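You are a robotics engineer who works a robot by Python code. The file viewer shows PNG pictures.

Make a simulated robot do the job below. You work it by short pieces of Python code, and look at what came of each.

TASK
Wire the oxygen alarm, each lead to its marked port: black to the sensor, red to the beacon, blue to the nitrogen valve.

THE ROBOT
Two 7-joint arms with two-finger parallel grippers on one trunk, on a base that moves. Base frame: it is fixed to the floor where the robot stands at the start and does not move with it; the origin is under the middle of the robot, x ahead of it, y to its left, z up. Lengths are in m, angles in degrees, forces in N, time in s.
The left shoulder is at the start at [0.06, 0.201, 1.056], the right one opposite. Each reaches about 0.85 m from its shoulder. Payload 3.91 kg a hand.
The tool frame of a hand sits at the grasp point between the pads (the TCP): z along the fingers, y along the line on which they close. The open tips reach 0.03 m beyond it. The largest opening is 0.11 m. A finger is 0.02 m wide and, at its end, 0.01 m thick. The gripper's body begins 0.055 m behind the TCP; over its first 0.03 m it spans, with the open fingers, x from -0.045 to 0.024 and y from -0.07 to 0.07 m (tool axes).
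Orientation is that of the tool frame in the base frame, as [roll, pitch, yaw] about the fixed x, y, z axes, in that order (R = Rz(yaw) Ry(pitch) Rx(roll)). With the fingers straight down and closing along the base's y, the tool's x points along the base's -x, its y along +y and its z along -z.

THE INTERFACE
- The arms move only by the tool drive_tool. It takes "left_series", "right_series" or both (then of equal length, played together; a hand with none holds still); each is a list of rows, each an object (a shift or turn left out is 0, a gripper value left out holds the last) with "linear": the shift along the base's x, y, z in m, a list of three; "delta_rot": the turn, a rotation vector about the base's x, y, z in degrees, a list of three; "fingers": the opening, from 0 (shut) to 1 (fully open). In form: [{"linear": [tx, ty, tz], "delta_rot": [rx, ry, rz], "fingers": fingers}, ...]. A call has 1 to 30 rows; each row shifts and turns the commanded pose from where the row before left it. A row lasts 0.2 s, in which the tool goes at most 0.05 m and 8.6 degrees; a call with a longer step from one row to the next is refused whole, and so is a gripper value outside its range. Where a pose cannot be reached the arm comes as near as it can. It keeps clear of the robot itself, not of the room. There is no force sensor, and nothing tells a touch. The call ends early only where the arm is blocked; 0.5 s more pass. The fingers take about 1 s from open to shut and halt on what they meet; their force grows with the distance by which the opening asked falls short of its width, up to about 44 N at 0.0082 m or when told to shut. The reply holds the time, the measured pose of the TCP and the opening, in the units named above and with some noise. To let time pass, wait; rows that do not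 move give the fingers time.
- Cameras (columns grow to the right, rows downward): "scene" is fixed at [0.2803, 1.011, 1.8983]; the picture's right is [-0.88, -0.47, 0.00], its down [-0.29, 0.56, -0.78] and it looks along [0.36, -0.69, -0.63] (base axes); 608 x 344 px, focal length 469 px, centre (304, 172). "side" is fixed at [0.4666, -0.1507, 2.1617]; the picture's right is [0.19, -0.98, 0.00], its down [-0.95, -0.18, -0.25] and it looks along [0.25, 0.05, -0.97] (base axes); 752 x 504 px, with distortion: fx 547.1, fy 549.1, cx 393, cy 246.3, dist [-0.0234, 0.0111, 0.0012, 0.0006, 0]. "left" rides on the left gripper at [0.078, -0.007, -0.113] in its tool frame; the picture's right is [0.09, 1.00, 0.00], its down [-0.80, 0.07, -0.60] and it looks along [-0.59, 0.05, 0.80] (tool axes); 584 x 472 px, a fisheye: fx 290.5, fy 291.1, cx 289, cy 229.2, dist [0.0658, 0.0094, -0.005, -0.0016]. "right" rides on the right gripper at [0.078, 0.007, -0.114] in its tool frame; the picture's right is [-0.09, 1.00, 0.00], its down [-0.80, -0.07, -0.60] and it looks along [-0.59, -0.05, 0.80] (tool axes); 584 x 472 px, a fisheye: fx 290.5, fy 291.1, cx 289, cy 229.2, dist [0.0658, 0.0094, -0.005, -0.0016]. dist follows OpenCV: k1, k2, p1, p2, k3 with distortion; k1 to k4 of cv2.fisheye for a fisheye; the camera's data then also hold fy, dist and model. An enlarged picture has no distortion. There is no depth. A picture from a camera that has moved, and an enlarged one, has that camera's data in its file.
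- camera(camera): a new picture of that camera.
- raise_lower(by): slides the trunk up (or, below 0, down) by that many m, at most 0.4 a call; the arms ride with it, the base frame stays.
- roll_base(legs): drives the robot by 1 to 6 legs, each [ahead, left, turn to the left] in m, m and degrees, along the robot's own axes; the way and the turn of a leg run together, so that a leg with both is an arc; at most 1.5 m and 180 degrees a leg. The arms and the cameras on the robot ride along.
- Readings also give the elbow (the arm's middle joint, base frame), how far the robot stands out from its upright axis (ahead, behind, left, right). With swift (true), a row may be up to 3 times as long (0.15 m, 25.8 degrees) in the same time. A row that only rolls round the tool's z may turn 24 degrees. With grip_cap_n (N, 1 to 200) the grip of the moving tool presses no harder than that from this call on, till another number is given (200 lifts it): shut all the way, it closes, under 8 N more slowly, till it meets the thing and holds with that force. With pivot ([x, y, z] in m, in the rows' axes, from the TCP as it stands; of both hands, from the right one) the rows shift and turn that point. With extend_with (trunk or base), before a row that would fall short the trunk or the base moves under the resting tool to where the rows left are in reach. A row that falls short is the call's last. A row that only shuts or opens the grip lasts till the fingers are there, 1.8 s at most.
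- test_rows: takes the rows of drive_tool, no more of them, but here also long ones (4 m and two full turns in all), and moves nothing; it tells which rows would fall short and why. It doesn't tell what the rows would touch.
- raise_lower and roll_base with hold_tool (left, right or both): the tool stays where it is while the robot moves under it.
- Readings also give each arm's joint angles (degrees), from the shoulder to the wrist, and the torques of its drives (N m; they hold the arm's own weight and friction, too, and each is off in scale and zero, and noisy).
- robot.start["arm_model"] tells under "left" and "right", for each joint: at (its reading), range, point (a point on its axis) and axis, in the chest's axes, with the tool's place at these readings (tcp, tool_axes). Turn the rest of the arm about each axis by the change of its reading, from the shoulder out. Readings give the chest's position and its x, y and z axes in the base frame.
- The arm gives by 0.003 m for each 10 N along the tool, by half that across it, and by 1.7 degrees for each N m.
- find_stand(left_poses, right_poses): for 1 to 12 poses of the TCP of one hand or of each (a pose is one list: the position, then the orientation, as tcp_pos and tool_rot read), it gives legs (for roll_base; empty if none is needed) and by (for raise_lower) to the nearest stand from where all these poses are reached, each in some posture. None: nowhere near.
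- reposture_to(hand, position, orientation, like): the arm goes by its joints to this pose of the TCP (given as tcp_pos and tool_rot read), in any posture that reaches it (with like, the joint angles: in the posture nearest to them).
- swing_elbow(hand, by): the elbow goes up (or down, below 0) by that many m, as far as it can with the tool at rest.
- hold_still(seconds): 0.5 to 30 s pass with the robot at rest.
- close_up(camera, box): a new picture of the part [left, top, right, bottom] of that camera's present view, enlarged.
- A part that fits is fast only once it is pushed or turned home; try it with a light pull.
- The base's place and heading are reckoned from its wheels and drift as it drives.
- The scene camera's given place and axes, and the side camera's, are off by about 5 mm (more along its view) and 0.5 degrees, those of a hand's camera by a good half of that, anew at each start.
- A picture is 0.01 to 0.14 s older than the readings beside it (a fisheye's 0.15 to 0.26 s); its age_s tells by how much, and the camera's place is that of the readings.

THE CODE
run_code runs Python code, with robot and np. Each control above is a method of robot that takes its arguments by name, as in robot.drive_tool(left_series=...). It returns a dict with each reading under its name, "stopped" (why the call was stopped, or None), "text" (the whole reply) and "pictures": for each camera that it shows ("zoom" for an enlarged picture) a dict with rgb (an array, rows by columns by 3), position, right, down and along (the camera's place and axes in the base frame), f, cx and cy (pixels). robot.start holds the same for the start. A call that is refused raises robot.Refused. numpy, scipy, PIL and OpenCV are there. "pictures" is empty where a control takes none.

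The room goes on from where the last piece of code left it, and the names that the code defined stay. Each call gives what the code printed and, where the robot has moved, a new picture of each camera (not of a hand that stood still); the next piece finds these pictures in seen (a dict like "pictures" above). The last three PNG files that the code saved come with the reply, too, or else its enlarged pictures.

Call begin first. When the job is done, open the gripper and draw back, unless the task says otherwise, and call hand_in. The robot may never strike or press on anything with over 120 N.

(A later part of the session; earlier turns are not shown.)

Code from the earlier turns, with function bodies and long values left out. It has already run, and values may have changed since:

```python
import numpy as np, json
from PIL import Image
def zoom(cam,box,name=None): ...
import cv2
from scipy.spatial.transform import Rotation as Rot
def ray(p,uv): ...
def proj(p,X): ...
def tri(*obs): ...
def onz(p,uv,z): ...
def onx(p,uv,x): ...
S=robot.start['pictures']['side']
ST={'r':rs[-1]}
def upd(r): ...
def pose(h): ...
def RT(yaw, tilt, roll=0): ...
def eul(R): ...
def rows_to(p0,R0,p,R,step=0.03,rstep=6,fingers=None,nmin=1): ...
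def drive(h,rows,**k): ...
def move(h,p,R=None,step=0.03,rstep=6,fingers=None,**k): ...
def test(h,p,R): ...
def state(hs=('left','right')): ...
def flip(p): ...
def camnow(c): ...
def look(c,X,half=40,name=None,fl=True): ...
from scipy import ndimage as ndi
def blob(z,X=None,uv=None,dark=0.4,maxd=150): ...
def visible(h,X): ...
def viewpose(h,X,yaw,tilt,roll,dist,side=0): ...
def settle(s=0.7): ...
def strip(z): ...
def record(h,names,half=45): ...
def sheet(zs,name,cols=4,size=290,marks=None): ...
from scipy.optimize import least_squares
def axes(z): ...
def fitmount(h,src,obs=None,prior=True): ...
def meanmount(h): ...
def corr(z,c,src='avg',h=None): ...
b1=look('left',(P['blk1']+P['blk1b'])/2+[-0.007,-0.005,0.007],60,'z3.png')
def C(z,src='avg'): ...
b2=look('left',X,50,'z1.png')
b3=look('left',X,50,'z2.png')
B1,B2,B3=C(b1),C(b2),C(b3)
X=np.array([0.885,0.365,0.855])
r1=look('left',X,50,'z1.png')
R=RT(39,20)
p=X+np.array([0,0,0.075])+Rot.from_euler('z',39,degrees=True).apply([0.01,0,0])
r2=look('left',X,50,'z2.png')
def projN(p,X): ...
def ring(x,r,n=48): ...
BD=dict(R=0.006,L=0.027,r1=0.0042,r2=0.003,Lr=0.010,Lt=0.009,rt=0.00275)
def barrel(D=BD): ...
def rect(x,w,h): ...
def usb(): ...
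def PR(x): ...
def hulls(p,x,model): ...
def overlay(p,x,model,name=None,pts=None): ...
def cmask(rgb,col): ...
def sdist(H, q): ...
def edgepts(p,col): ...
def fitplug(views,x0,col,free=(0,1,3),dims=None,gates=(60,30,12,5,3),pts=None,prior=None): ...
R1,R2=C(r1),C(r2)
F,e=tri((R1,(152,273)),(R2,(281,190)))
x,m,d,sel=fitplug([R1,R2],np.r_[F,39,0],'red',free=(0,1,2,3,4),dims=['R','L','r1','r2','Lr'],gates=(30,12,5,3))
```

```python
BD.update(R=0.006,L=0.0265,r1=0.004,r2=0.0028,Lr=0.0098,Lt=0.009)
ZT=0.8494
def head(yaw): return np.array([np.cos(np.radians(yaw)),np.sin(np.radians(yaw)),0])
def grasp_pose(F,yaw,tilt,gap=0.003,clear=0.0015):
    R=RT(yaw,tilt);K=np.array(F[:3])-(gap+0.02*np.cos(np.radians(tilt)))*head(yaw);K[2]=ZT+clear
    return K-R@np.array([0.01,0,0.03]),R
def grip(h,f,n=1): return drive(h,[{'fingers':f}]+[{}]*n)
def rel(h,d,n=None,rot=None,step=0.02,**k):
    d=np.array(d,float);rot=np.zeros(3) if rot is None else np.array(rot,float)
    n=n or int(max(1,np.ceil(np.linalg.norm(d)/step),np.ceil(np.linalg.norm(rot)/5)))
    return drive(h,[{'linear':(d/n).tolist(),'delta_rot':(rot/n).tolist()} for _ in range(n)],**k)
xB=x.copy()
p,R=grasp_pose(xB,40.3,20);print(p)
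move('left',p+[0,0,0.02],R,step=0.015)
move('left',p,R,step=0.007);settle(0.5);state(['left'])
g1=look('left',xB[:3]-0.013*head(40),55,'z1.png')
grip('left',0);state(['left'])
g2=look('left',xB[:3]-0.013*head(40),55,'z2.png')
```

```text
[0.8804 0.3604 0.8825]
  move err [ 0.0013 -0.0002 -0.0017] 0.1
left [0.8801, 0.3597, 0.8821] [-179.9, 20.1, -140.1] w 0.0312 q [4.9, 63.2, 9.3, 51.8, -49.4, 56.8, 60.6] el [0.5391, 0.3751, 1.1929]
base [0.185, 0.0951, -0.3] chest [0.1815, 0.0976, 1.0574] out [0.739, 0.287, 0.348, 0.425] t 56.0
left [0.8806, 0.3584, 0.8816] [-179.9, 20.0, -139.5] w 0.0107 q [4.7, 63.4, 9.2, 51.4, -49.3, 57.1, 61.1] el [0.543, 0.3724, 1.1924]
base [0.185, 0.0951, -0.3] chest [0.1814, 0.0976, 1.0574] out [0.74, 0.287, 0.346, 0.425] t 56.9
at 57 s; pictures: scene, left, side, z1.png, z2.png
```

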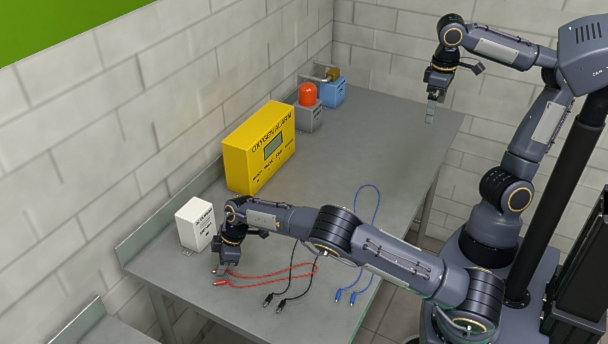

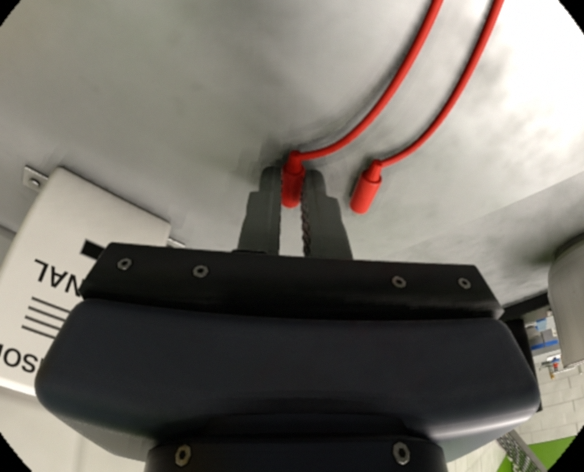

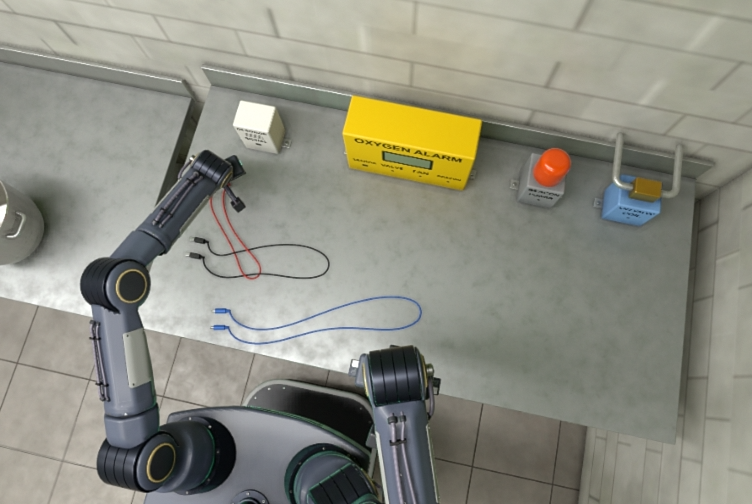

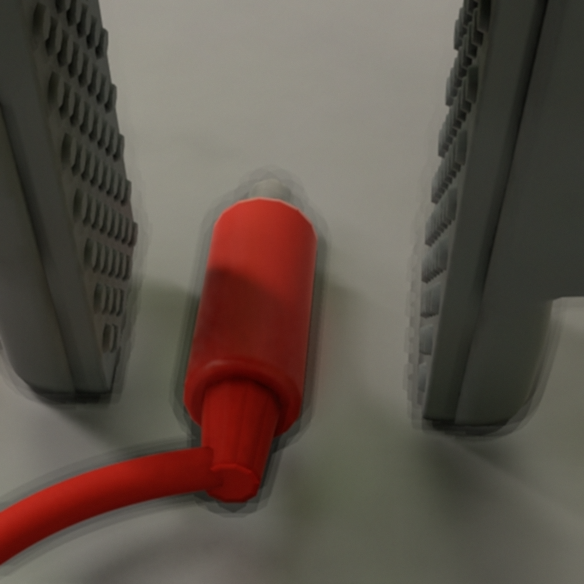

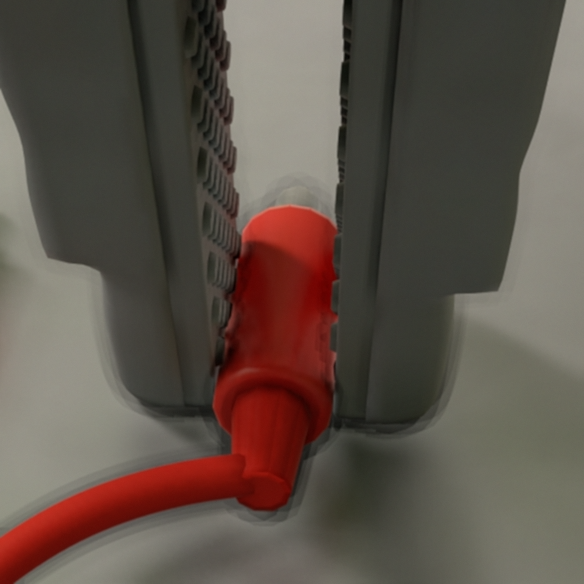

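```python
rel('left',[-0.02,-0.02,0.06])
move('left',[0.80,0.24,1.03],RT(10,20),step=0.02)
move('left',[0.72,0.10,1.03],RT(-30,15),step=0.02);settle()
state(['left'])
s1=look('side',[0.72,0.22,0.85],110,'z1.png')
```

```text
left [0.7191, 0.1003, 1.0292] [-179.8, 15.3, 150.1] w 0.0107 q [-6.9, 43.1, 32.3, 81.3, -44.4, 62.6, 20.8] el [0.4704, 0.3575, 1.3008]
base [0.185, 0.0951, -0.3] chest [0.1815, 0.0979, 1.0568] out [0.574, 0.287, 0.337, 0.425] t 62.9
at 63 s; pictures: scene, left, side, z1.png
```

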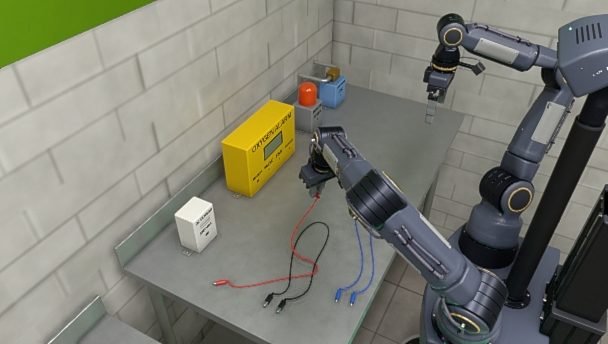

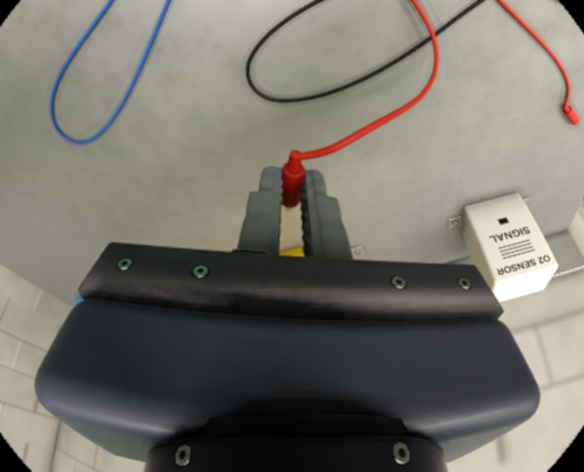

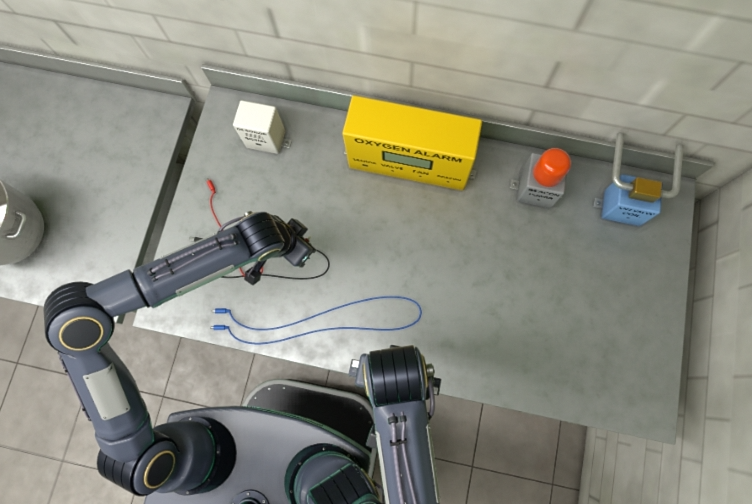

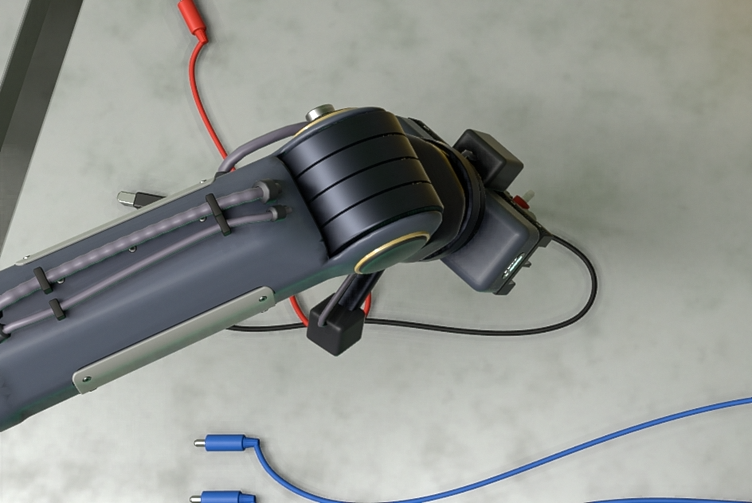

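```python
print(test('left',[0.64,0.07,0.92],RT(-80,15)))
move('left',[0.64,0.07,0.92],RT(-80,15),step=0.015);settle()
state(['left'])
s1=look('scene',[0.72,0.22,0.85],70,'z1.png')
```

```text
every row is in reach
  move err [ 0.0023 -0.0008 -0.0003] 0.28
left [0.6381, 0.0709, 0.9205] [-179.9, 14.8, 100.3] w 0.0107 q [2.7, 52.2, 41.3, 97.1, -50.9, 51.8, -17.2] el [0.5057, 0.3786, 1.2452]
base [0.185, 0.0951, -0.3] chest [0.1814, 0.098, 1.0565] out [0.516, 0.287, 0.356, 0.425] t 66.0
at 66 s; pictures: scene, left, side, z1.png
```

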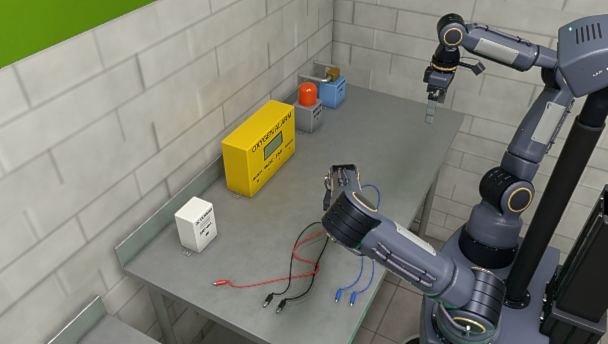

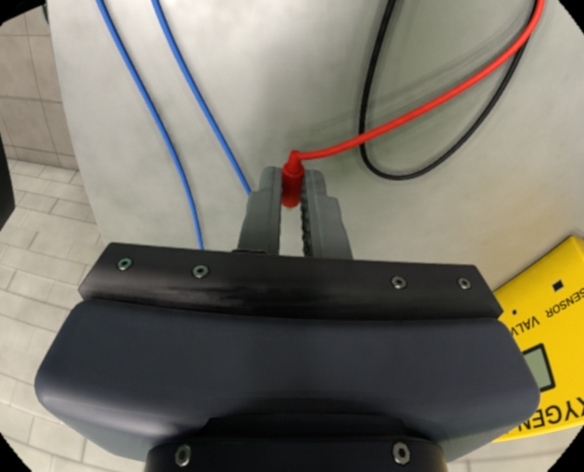

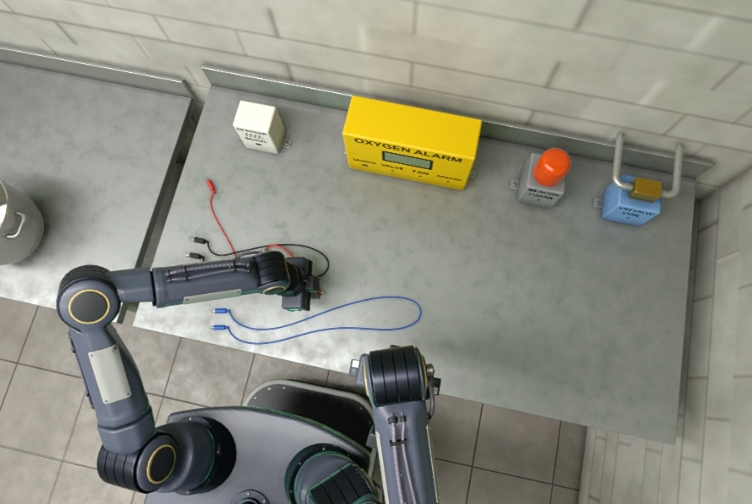

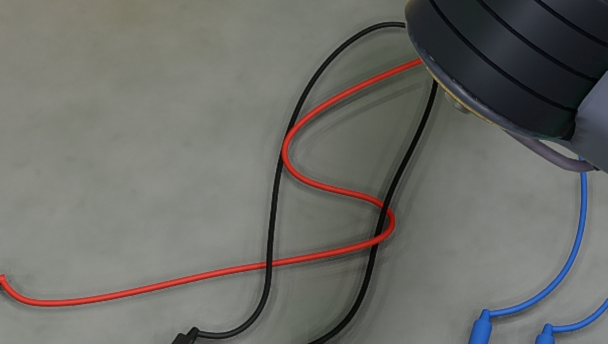

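```python
move('left',[0.628,0.068,0.895],RT(-80,20),step=0.01)
move('left',[0.628,0.068,0.8835],RT(-80,20),step=0.005)
grip('left',0.25,2)
rel('left',[0,0,0.07],step=0.015)
move('left',[0.66,0.33,1.0],RT(30,10));settle()
state(['left'])
s1=look('side',[0.72,0.22,0.85],110,'z1.png')
```

```text
move err [-0.001   0.0019 -0.0005] 0.28
  move err [ 0.0016 -0.001   0.0011] 0.4
left [0.6585, 0.3309, 0.9987] [179.6, 10.0, -150.4] w 0.0273 q [8.9, 23.1, 18.2, 101.0, -40.1, 58.1, 58.1] el [0.3712, 0.4244, 1.3383]
base [0.185, 0.0951, -0.3] chest [0.1805, 0.098, 1.0567] out [0.519, 0.287, 0.399, 0.424] t 75.7
at 76 s; pictures: scene, left, side, z1.png
```

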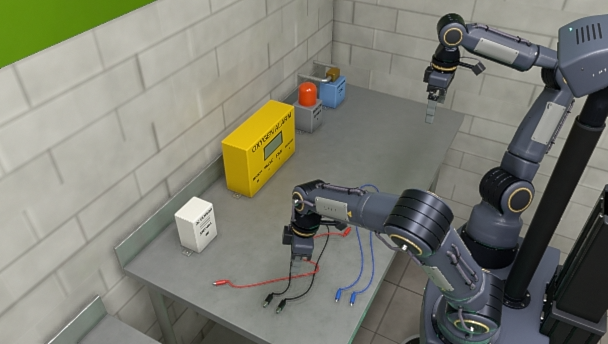

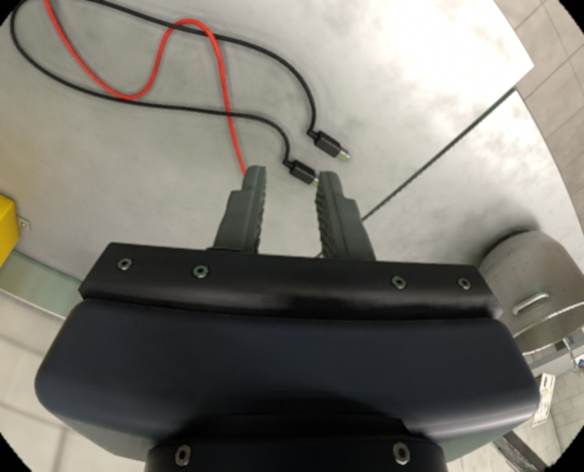

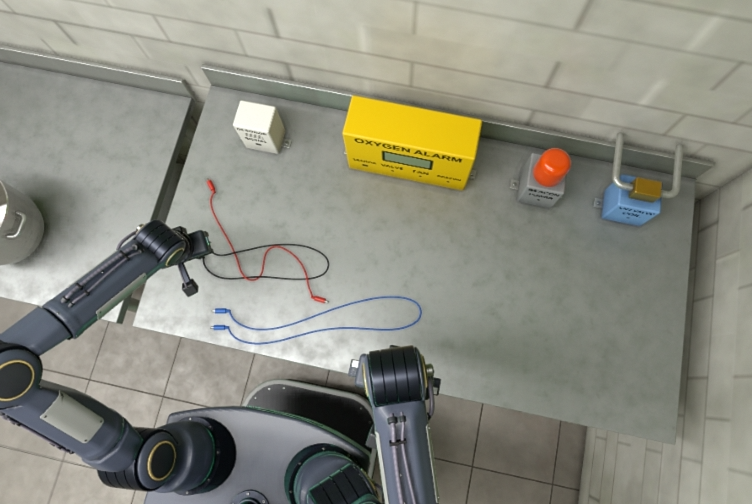

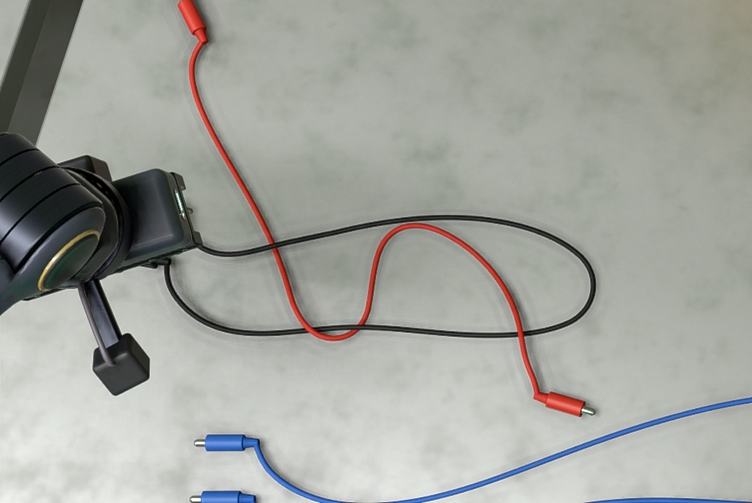

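```python
F1=np.array([0.7156,0.3953,0.8574]);yaw1=92.2
p,R=grasp_pose(F1,yaw1,0,gap=0.003,clear=0.0085)
print(p,test('left',p+[0,0,0.05],R))
move('left',p+[0,0,0.05],R,fingers=0.26);settle(0.5)
g1=look('left',F1-0.01*head(yaw1),55);G=C(g1)
x,m,d,sel=fitplug([G],np.r_[F1,yaw1,0,90],'black',gates=(20,10,5,3))
overlay(G,x,m,'z1.png',sel[0]);state(['left'])
for h in (-60,-90): print(test('left',[0.85,0.12,0.885],RT(h,0,48)))
```

```text
[0.7161 0.3823 0.8879] every row is in reach
  move err [-0.0023  0.0008  0.    ] 0.37
fit [ 0.7167  0.3962  0.8574 93.2541  0.     90.    ] n 168 rms px 1.78 {}
left [0.7182, 0.3814, 0.9382] [179.9, 0.3, -87.9] w 0.0285 q [10.0, 38.1, 6.5, 82.0, -28.0, 61.4, 101.3] el [0.4481, 0.4246, 1.2955]
base [0.185, 0.0951, -0.3] chest [0.181, 0.0969, 1.0548] out [0.594, 0.287, 0.393, 0.424] t 78.7
every row is in reach
every row is in reach
at 79 s; pictures: scene, left, side, z1.png
```

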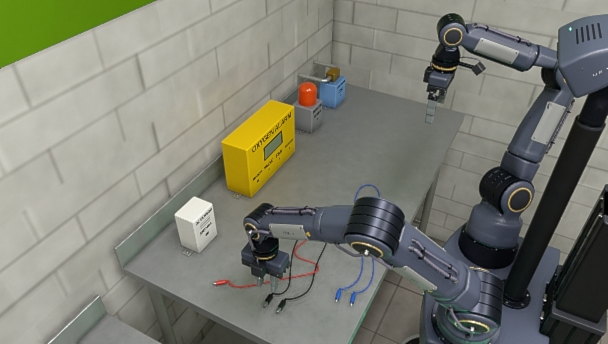

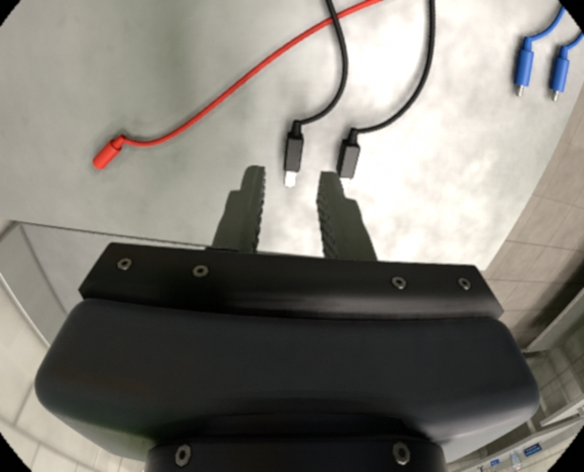

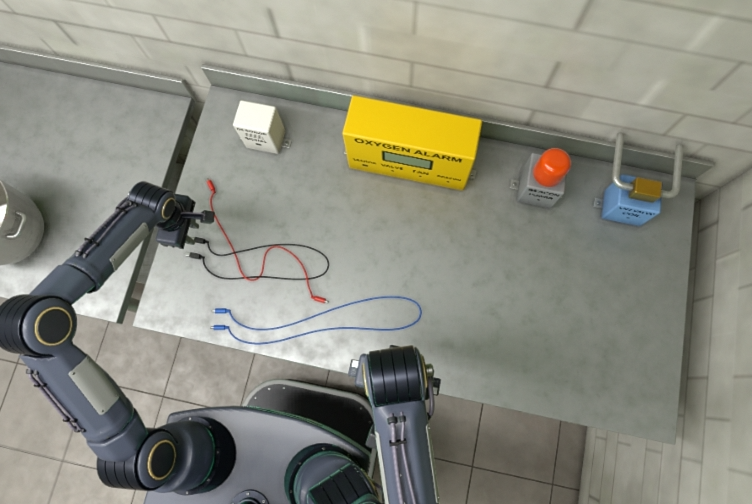

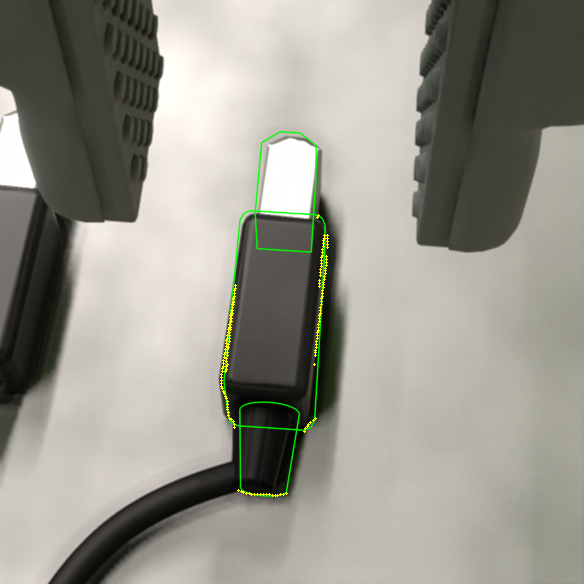

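```python
move('left',p+[0,0,0.012],R,step=0.012);move('left',p,R,step=0.006)
grip('left',0);state(['left'])
rel('left',[0.01,-0.01,0.07],step=0.015)
move('left',[0.80,0.29,1.02],RT(35,5),step=0.02)
move('left',[0.86,0.17,1.0],RT(-30,5,15),step=0.02);settle();state(['left'])
t,R=pose('left');g1=look('left',t+R@[0,0,0.03],70,'z1.png')
```

```text
move err [0.0011 0.     0.002 ] 0.45
  move err [-0.0002 -0.003  -0.0014] 0.25
left [0.7166, 0.3852, 0.8895] [-179.8, -0.1, -87.9] w 0.0107 q [12.1, 42.1, 6.2, 84.3, -29.9, 54.7, 102.3] el [0.4641, 0.4296, 1.2749]
base [0.185, 0.0951, -0.3] chest [0.181, 0.0969, 1.0544] out [0.592, 0.287, 0.399, 0.424] t 81.7
  move err [0.0015 0.0007 0.0013] 0.41
left [0.8585, 0.1696, 0.9987] [165.1, 4.8, 148.4] w 0.0107 q [-12.5, 65.5, 21.9, 38.5, -53.0, 82.1, -1.0] el [0.5408, 0.2821, 1.2102]
base [0.185, 0.0951, -0.3] chest [0.1819, 0.0968, 1.0552] out [0.715, 0.287, 0.287, 0.426] t 89.0
at 89 s; pictures: scene, left, side, z1.png
```

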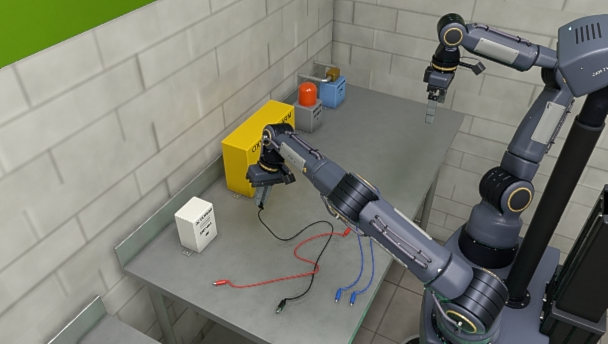

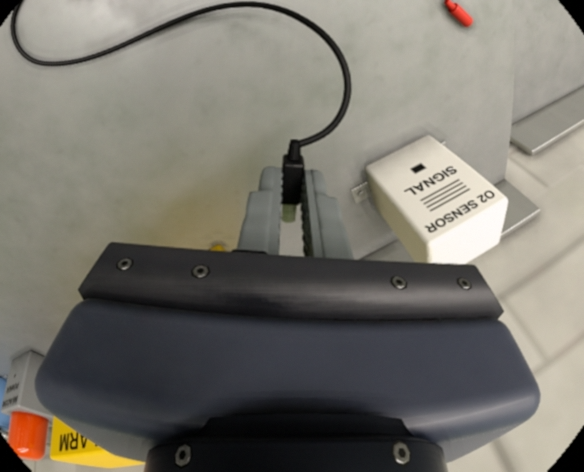

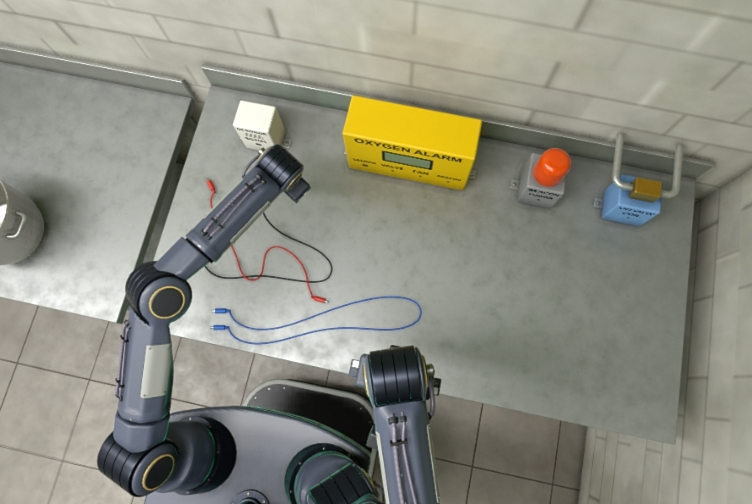

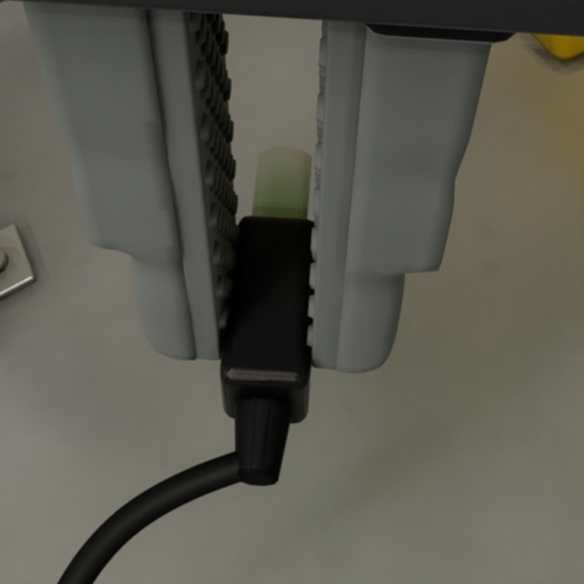

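```python
Rl=RT(-60,0,50)
def lowest(p,R,w=0.012):
    pts={'plug':[[0,s*0.006,0.040] for s in(-1,1)],'finger':[[a*0.01,s*(w/2+0.010),0.03] for s in(-1,1) for a in(-1,1)],'body':[[a,s*0.07,-0.055] for s in(-1,1) for a in(-0.045,0.024)]}
    return {k:round(float(min((p+R@np.array(q))[2] for q in v)-ZT),4) for k,v in pts.items()}
pl=np.array([0.83,0.11,0.90]);print(lowest(pl,Rl),test('left',pl,Rl))
move('left',[0.83,0.11,0.95],Rl,step=0.015,rstep=4)
move('left',pl,Rl,step=0.01);settle();state(['left'])
t,R=pose('left');g1=look('left',t+R@[0,0,0.03],70,'z1.png');s1=look('scene',t,50,'z2.png');print(lowest(t,R))
```

```text
{'plug': 0.0203, 'finger': 0.0191, 'body': 0.0323} every row is in reach
  move err [-0.0008  0.0014 -0.0013] 0.22
left [0.8309, 0.1086, 0.9009] [130.2, -0.1, 120.0] w 0.0107 q [-25.4, 68.1, 4.6, 71.7, -88.7, 58.4, 23.4] el [0.5226, 0.2161, 1.2202]
base [0.185, 0.0951, -0.3] chest [0.1817, 0.0965, 1.0552] out [0.685, 0.287, 0.294, 0.426] t 94.1
{'plug': 0.0211, 'finger': 0.0199, 'body': 0.0335}
at 94 s; pictures: scene, left, side, z1.png, z2.png
```

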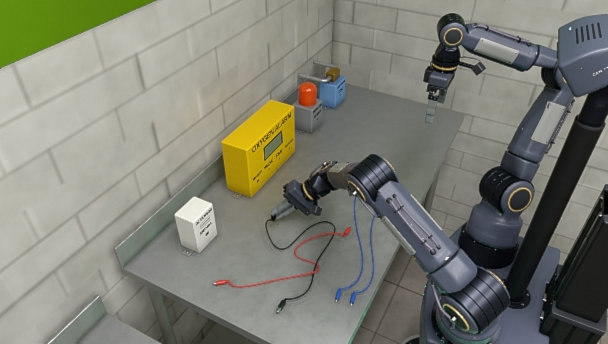

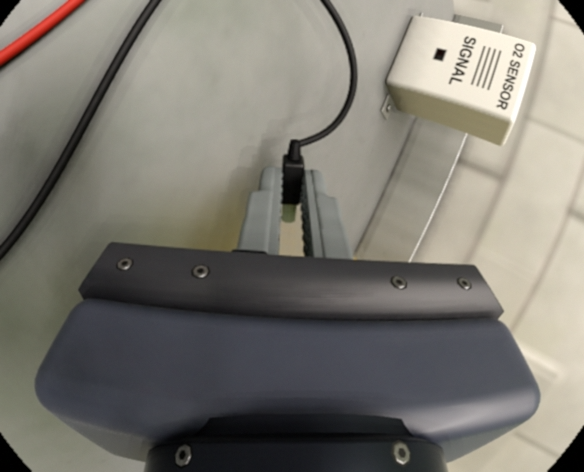

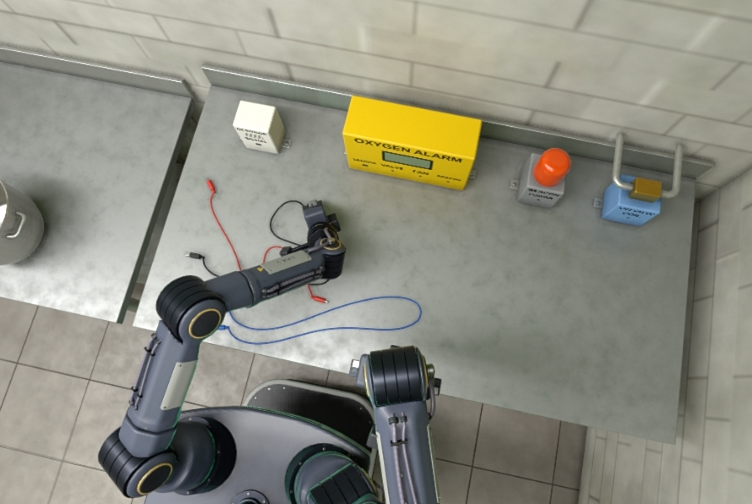

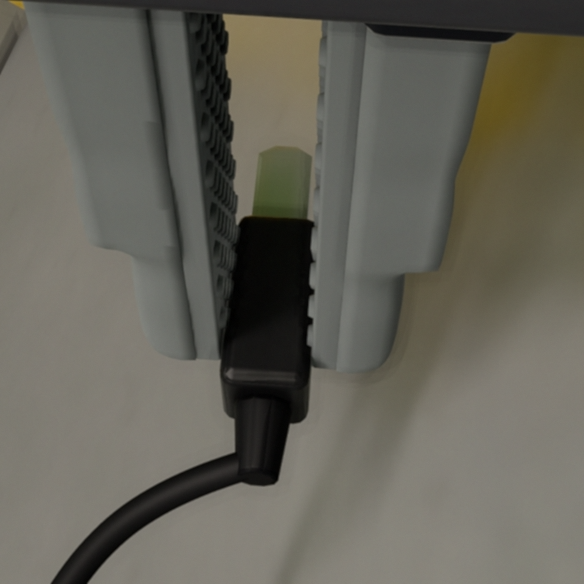

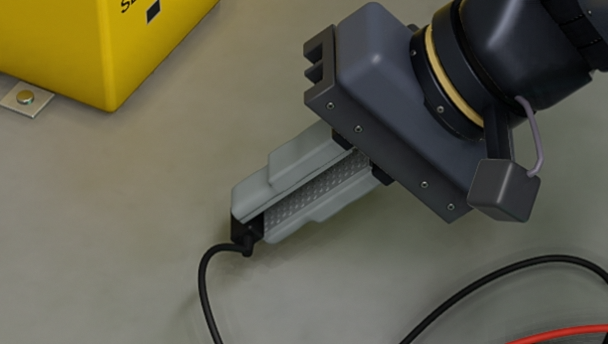

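```python
rel('left',[0,0,-0.0192],n=5);settle(0.5);t,R=pose('left');print(lowest(t,R),ST['r']['left_joint torques'])
drive('left',[{'fingers':0.135,'linear':[0,0,0.0005]},{},{},{}])
g1=look('left',t+R@[0,0,0.03],60);print(ST['r']['left_grip_width'])
side=np.cross(head(-60),[0,0,1])
rel('left',side*0.006,n=3);g2=look('left',t+R@[0,0,0.03],60)
rel('left',side*0.012,n=4);g3=look('left',t+R@[0,0,0.03],60)
rel('left',side*0.015+[0,0,0.003],n=4);g4=look('left',t+R@[0,0,0.03],60)
sheet([g1,g2,g3,g4],'z1.png',4,300)
s1=look('scene',t,50,'z2.png')
```

```text
{'plug': 0.0016, 'finger': 0.0004, 'body': 0.0138} [-7.93, -15.95, 2.18, -4.03, -0.26, 0.11, -0.03]
0.0144
at 101 s; pictures: scene, left, side, z1.png, z2.png
```

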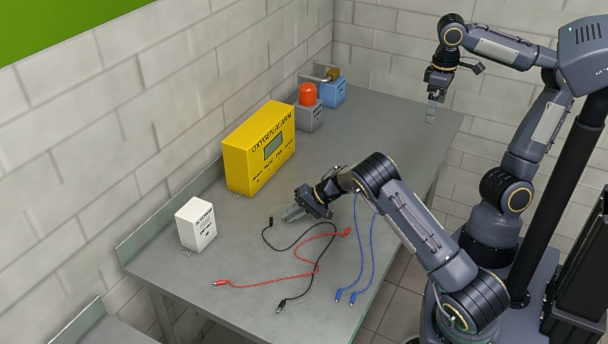

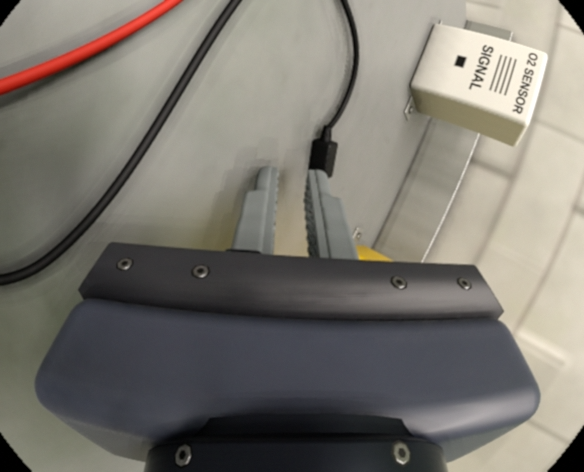

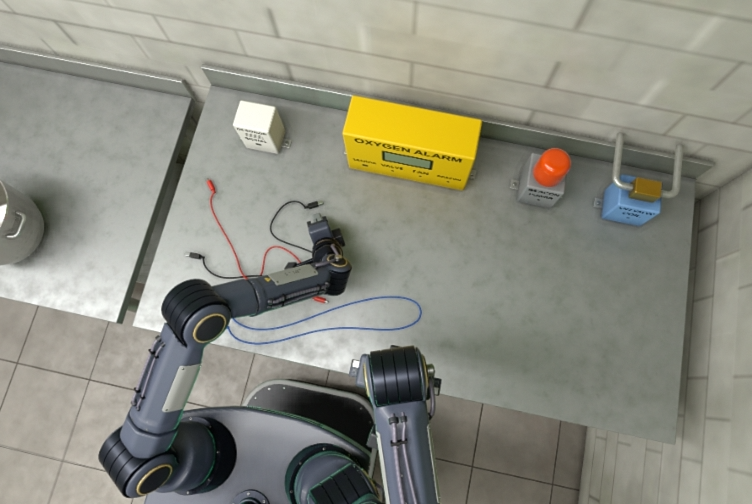

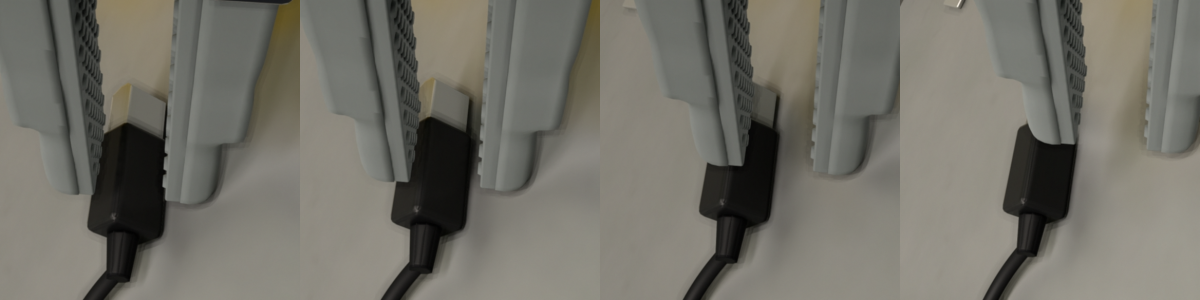

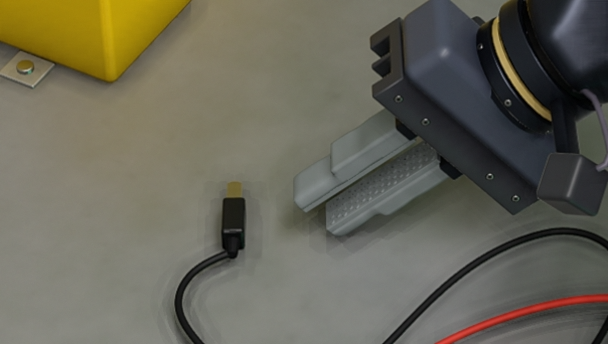

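```python
rel('left',[0,0,0.08],step=0.02)
OFF=np.array([-0.004,-0.005,0])
def side_plug(z,tip,rear,Lt=0.009):
    a=onz(z,tip,0.851)+OFF;b=onz(z,rear,0.851)+OFF;d=(a-b);yaw=np.degrees(np.arctan2(d[1],d[0]))
    F=a-Lt*head(yaw);F[2]=ZT+0.006;return F,yaw
def hover_fit(h,F,yaw,col,tilt=20,up=0.045,name='z1.png',fingers=0.27,gates=(70,35,15,6,3)):
    p,R=grasp_pose(F,yaw,tilt);p=p+[0,0,up]-0.015*head(yaw)
    t,_=pose(h)
    if np.linalg.norm((t-p)[:2])>0.05: move(h,[p[0],p[1],max(t[2],p[2]+0.03)],R,fingers=fingers)
    move(h,p,R,step=0.02,fingers=fingers);settle(0.5)
    g=look(h,np.array(F)-0.013*head(yaw),60);G=C(g)
    x,m,d,sel=fitplug([G],np.r_[F,yaw,0],col,gates=gates);overlay(G,x,m,name,sel[0]);return x
a=onz(S,(328,302),0.851)+OFF;b=onz(S,(311,296),0.851)+OFF;print(a,b)
F,yw=side_plug(S,(328,302),(311,296));print(F,yw)
xB=hover_fit('left',F,yw,'red');state(['left'])
```

```text
[0.6313 0.0368 0.851 ] [0.6376 0.0804 0.851 ]
[0.6326 0.0457 0.8554] -98.27916379525138
  move err [-0.0008 -0.0024  0.0006] 0.15
fit [  0.6289   0.0435   0.8554 -94.9951   0.    ] n 185 rms px 1.11 {}
left [0.6391, 0.0823, 0.927] [-179.8, 20.0, 82.0] w 0.0298 q [7.7, 52.0, 43.1, 95.6, -41.5, 52.6, -45.2] el [0.5013, 0.4025, 1.2375]
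base [0.185, 0.0951, -0.3] chest [0.1819, 0.0976, 1.0558] out [0.524, 0.287, 0.38, 0.425] t 106.5
at 107 s; pictures: scene, left, side, z1.png
```

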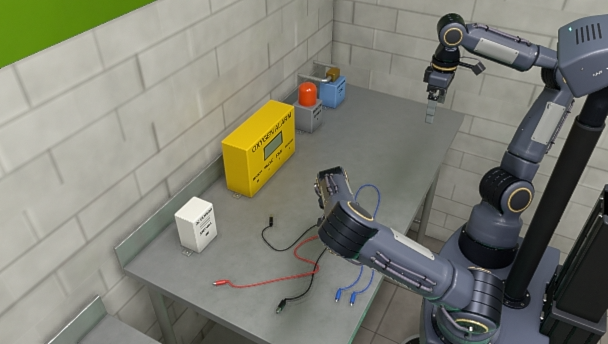

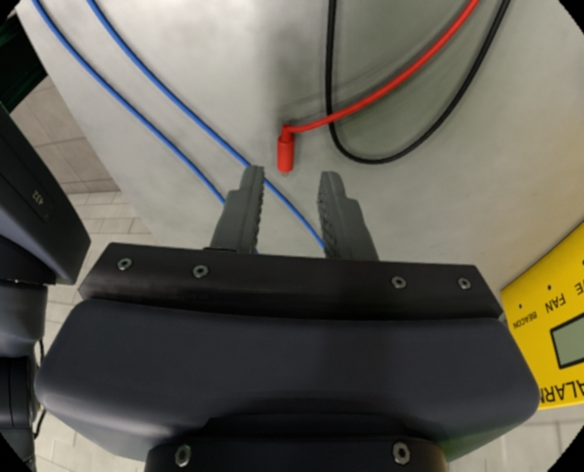

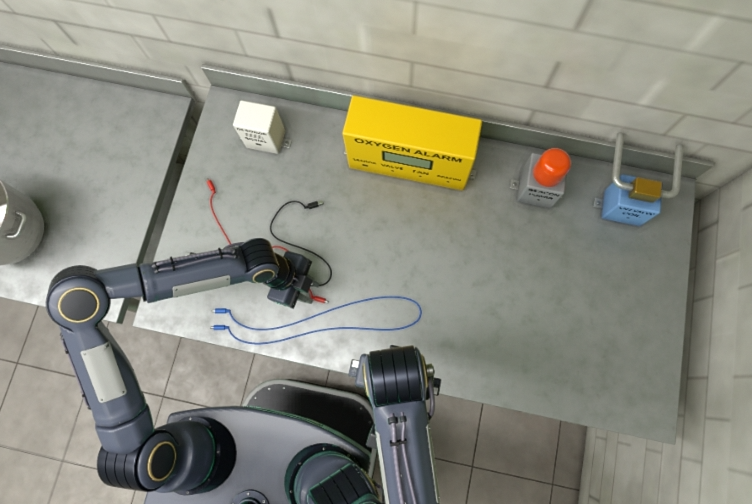

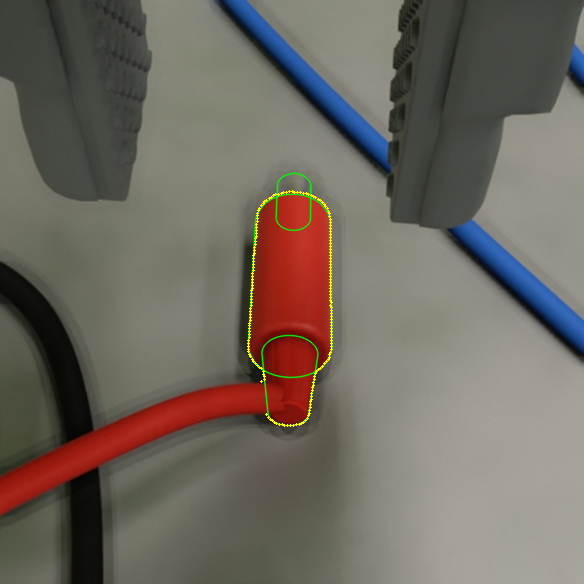

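```python
def pick(h,x,tilt=20,gap=0.003,clear=0.0015,lift=0.05):
    p,R=grasp_pose(x,x[3],tilt,gap,clear)
    move(h,p+[0,0,0.015],R,step=0.015);move(h,p,R,step=0.006)
    grip(h,0);print('width',ST['r'][h+'_grip_width'])
    if lift: rel(h,[0,0,lift],step=0.015)
def place(h,F,yaw,tilt=20,f=0.25,lift=0.07):
    p,R=grasp_pose(F,yaw,tilt,clear=0.0025)
    move(h,p+[0,0,0.025],R,step=0.02);move(h,p,R,step=0.007)
    grip(h,f,2);rel(h,[0,0,lift],step=0.02)
pick('left',xB)
move('left',[0.73,0.10,1.02],RT(-35,18),step=0.02)
move('left',[0.82,0.24,1.0],RT(10,20),step=0.02)
place('left',[0.885,0.315,0],25)
move('left',[0.78,0.42,0.98],RT(39,20));settle();state(['left'])
```

```text
move err [0.0029 0.0004 0.0003] 0.61
  move err [-0.0016  0.0017  0.0002] 0.5
width 0.01
  move err [-0.0002  0.0008  0.0021] 0.48
  move err [ 0.0019  0.0003 -0.0012] 0.3
  move err [-0.0028 -0.0015  0.0008] 0.36
left [0.7805, 0.4205, 0.9799] [180.0, 20.1, -141.1] w 0.0272 q [4.6, 36.8, 0.8, 78.5, -40.7, 51.8, 54.4] el [0.4417, 0.4063, 1.3057]
base [0.185, 0.0951, -0.3] chest [0.1817, 0.098, 1.0558] out [0.638, 0.287, 0.373, 0.425] t 124.3
at 124 s; pictures: scene, left, side
```

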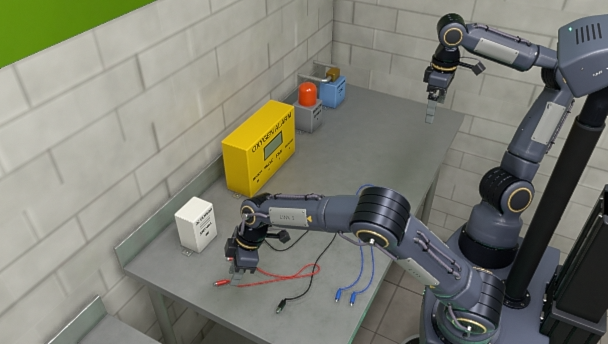

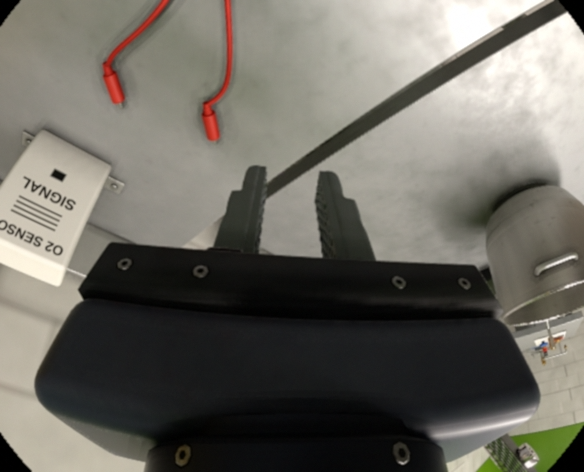

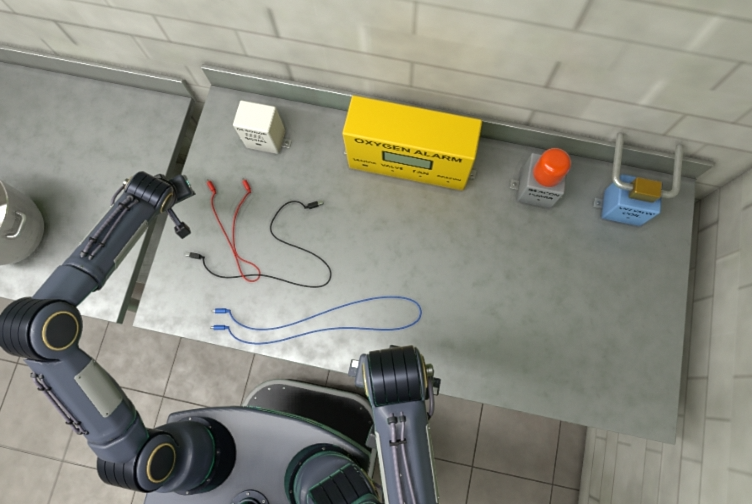

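```python
s1=look('side',[0.72,0.27,0.85],50,'z2.png')
F,yw=side_plug(S,(207,178),(214,193));print(F,yw)
xA=hover_fit('left',[0.873,0.405,ZT+0.006],41,'red')
```

```text
[0.8763 0.4069 0.8554] 38.828030217917224
fit [ 0.8696  0.4044  0.8554 43.8208  0.    ] n 192 rms px 1.15 {}
at 128 s; pictures: scene, left, side, z2.png, z1.png
```

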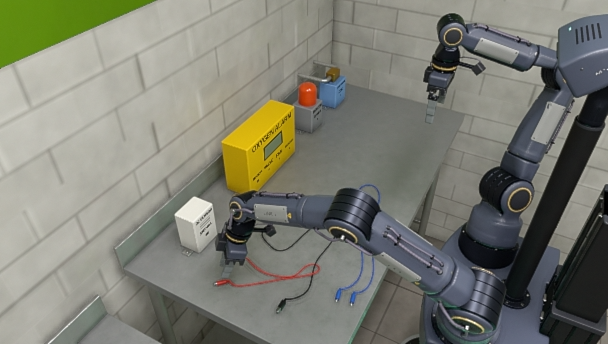

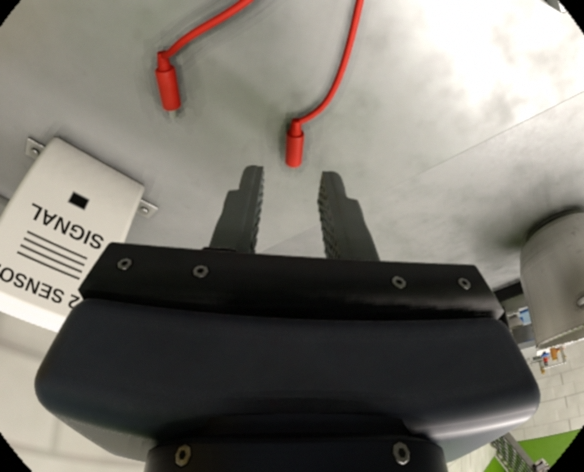

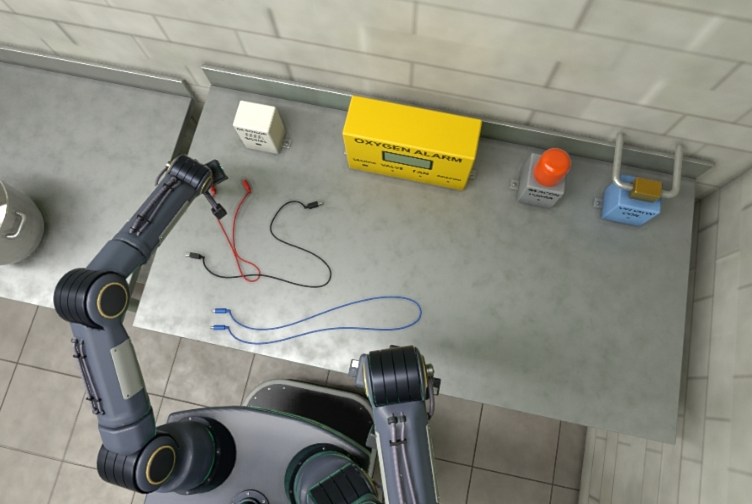

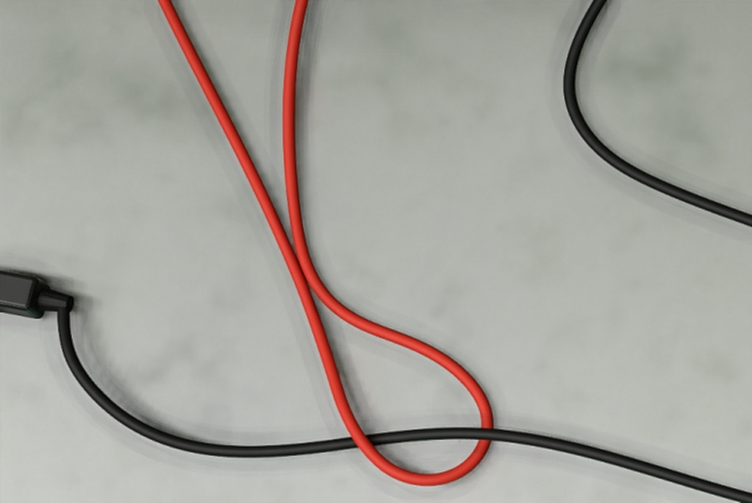

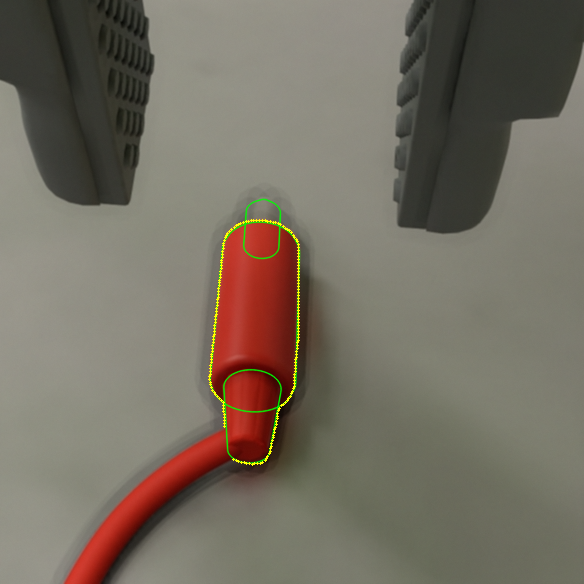

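```python
pick('left',xA)
for p,R in [([0.76,0.43,1.0],RT(70,15)),([0.63,0.40,1.0],RT(110,10)),([0.57,0.28,0.98],RT(135,8))]:
    print(test('left',p,R));move('left',p,R,step=0.02)
settle();state(['left']);s1=look('scene',[0.68,0.27,0.87],70,'z1.png')
```

```text
width 0.01
every row is in reach
every row is in reach
  move err [ 0.0018  0.     -0.0011] 0.71
every row is in reach
left [0.5717, 0.2792, 0.9803] [179.8, 7.7, -45.3] w 0.0099 q [-22.2, 21.9, -11.7, 109.8, -22.2, 61.5, 159.8] el [0.3575, 0.3598, 1.3654]
base [0.185, 0.0951, -0.3] chest [0.1814, 0.0966, 1.0552] out [0.489, 0.287, 0.327, 0.424] t 139.6
at 140 s; pictures: scene, left, side, z1.png
```

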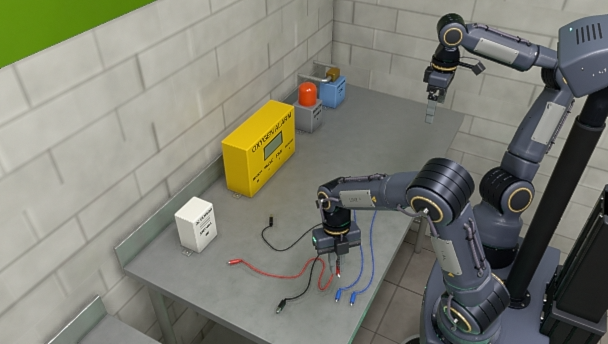

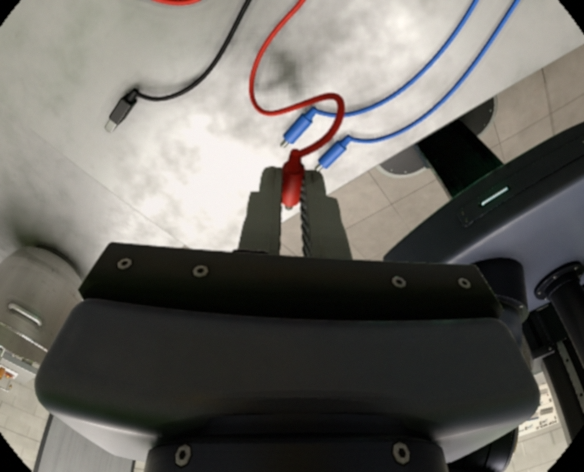

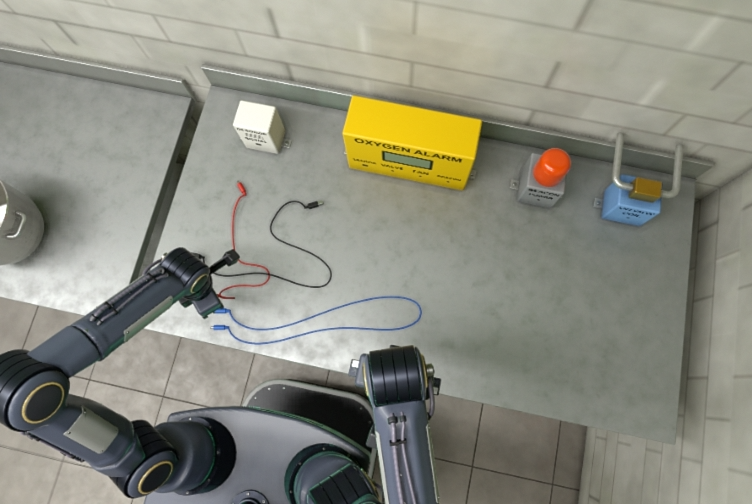

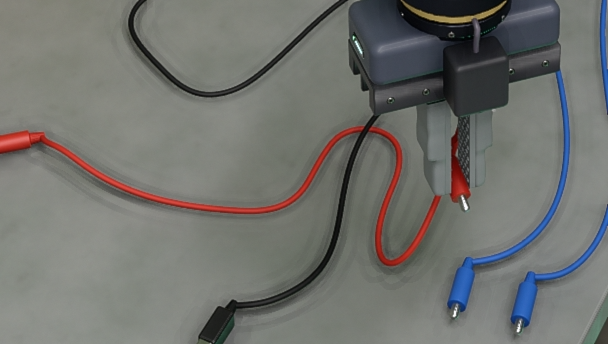

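```python
for p,R in [([0.58,0.15,0.94],RT(110,8)),([0.60,0.0,0.92],RT(90,8))]:
    print(test('left',p,R));move('left',p,R,step=0.012)
settle();state();s1=look('scene',[0.68,0.22,0.87],80,'z1.png')
```

```text
every row is in reach
every row is in reach
  move err [0.0023 0.0004 0.0016] 0.31
left [0.5981, -0.0004, 0.9186] [179.8, 8.2, -89.9] w 0.0099 q [-39.8, 56.6, 4.2, 82.6, -26.7, 63.9, 149.9] el [0.4554, 0.191, 1.2924]
right [0.4811, -0.1533, 1.2404] [180.0, -0.1, 179.8] w 0.1102 q [-40.2, -9.5, -16.2, 90.0, -21.8, 106.7, 19.5] el [0.194, -0.2519, 1.358]
base [0.185, 0.0951, -0.3] chest [0.1805, 0.0962, 1.0566] out [0.476, 0.287, 0.298, 0.426] t 147.0
at 147 s; pictures: scene, left, side, z1.png
```

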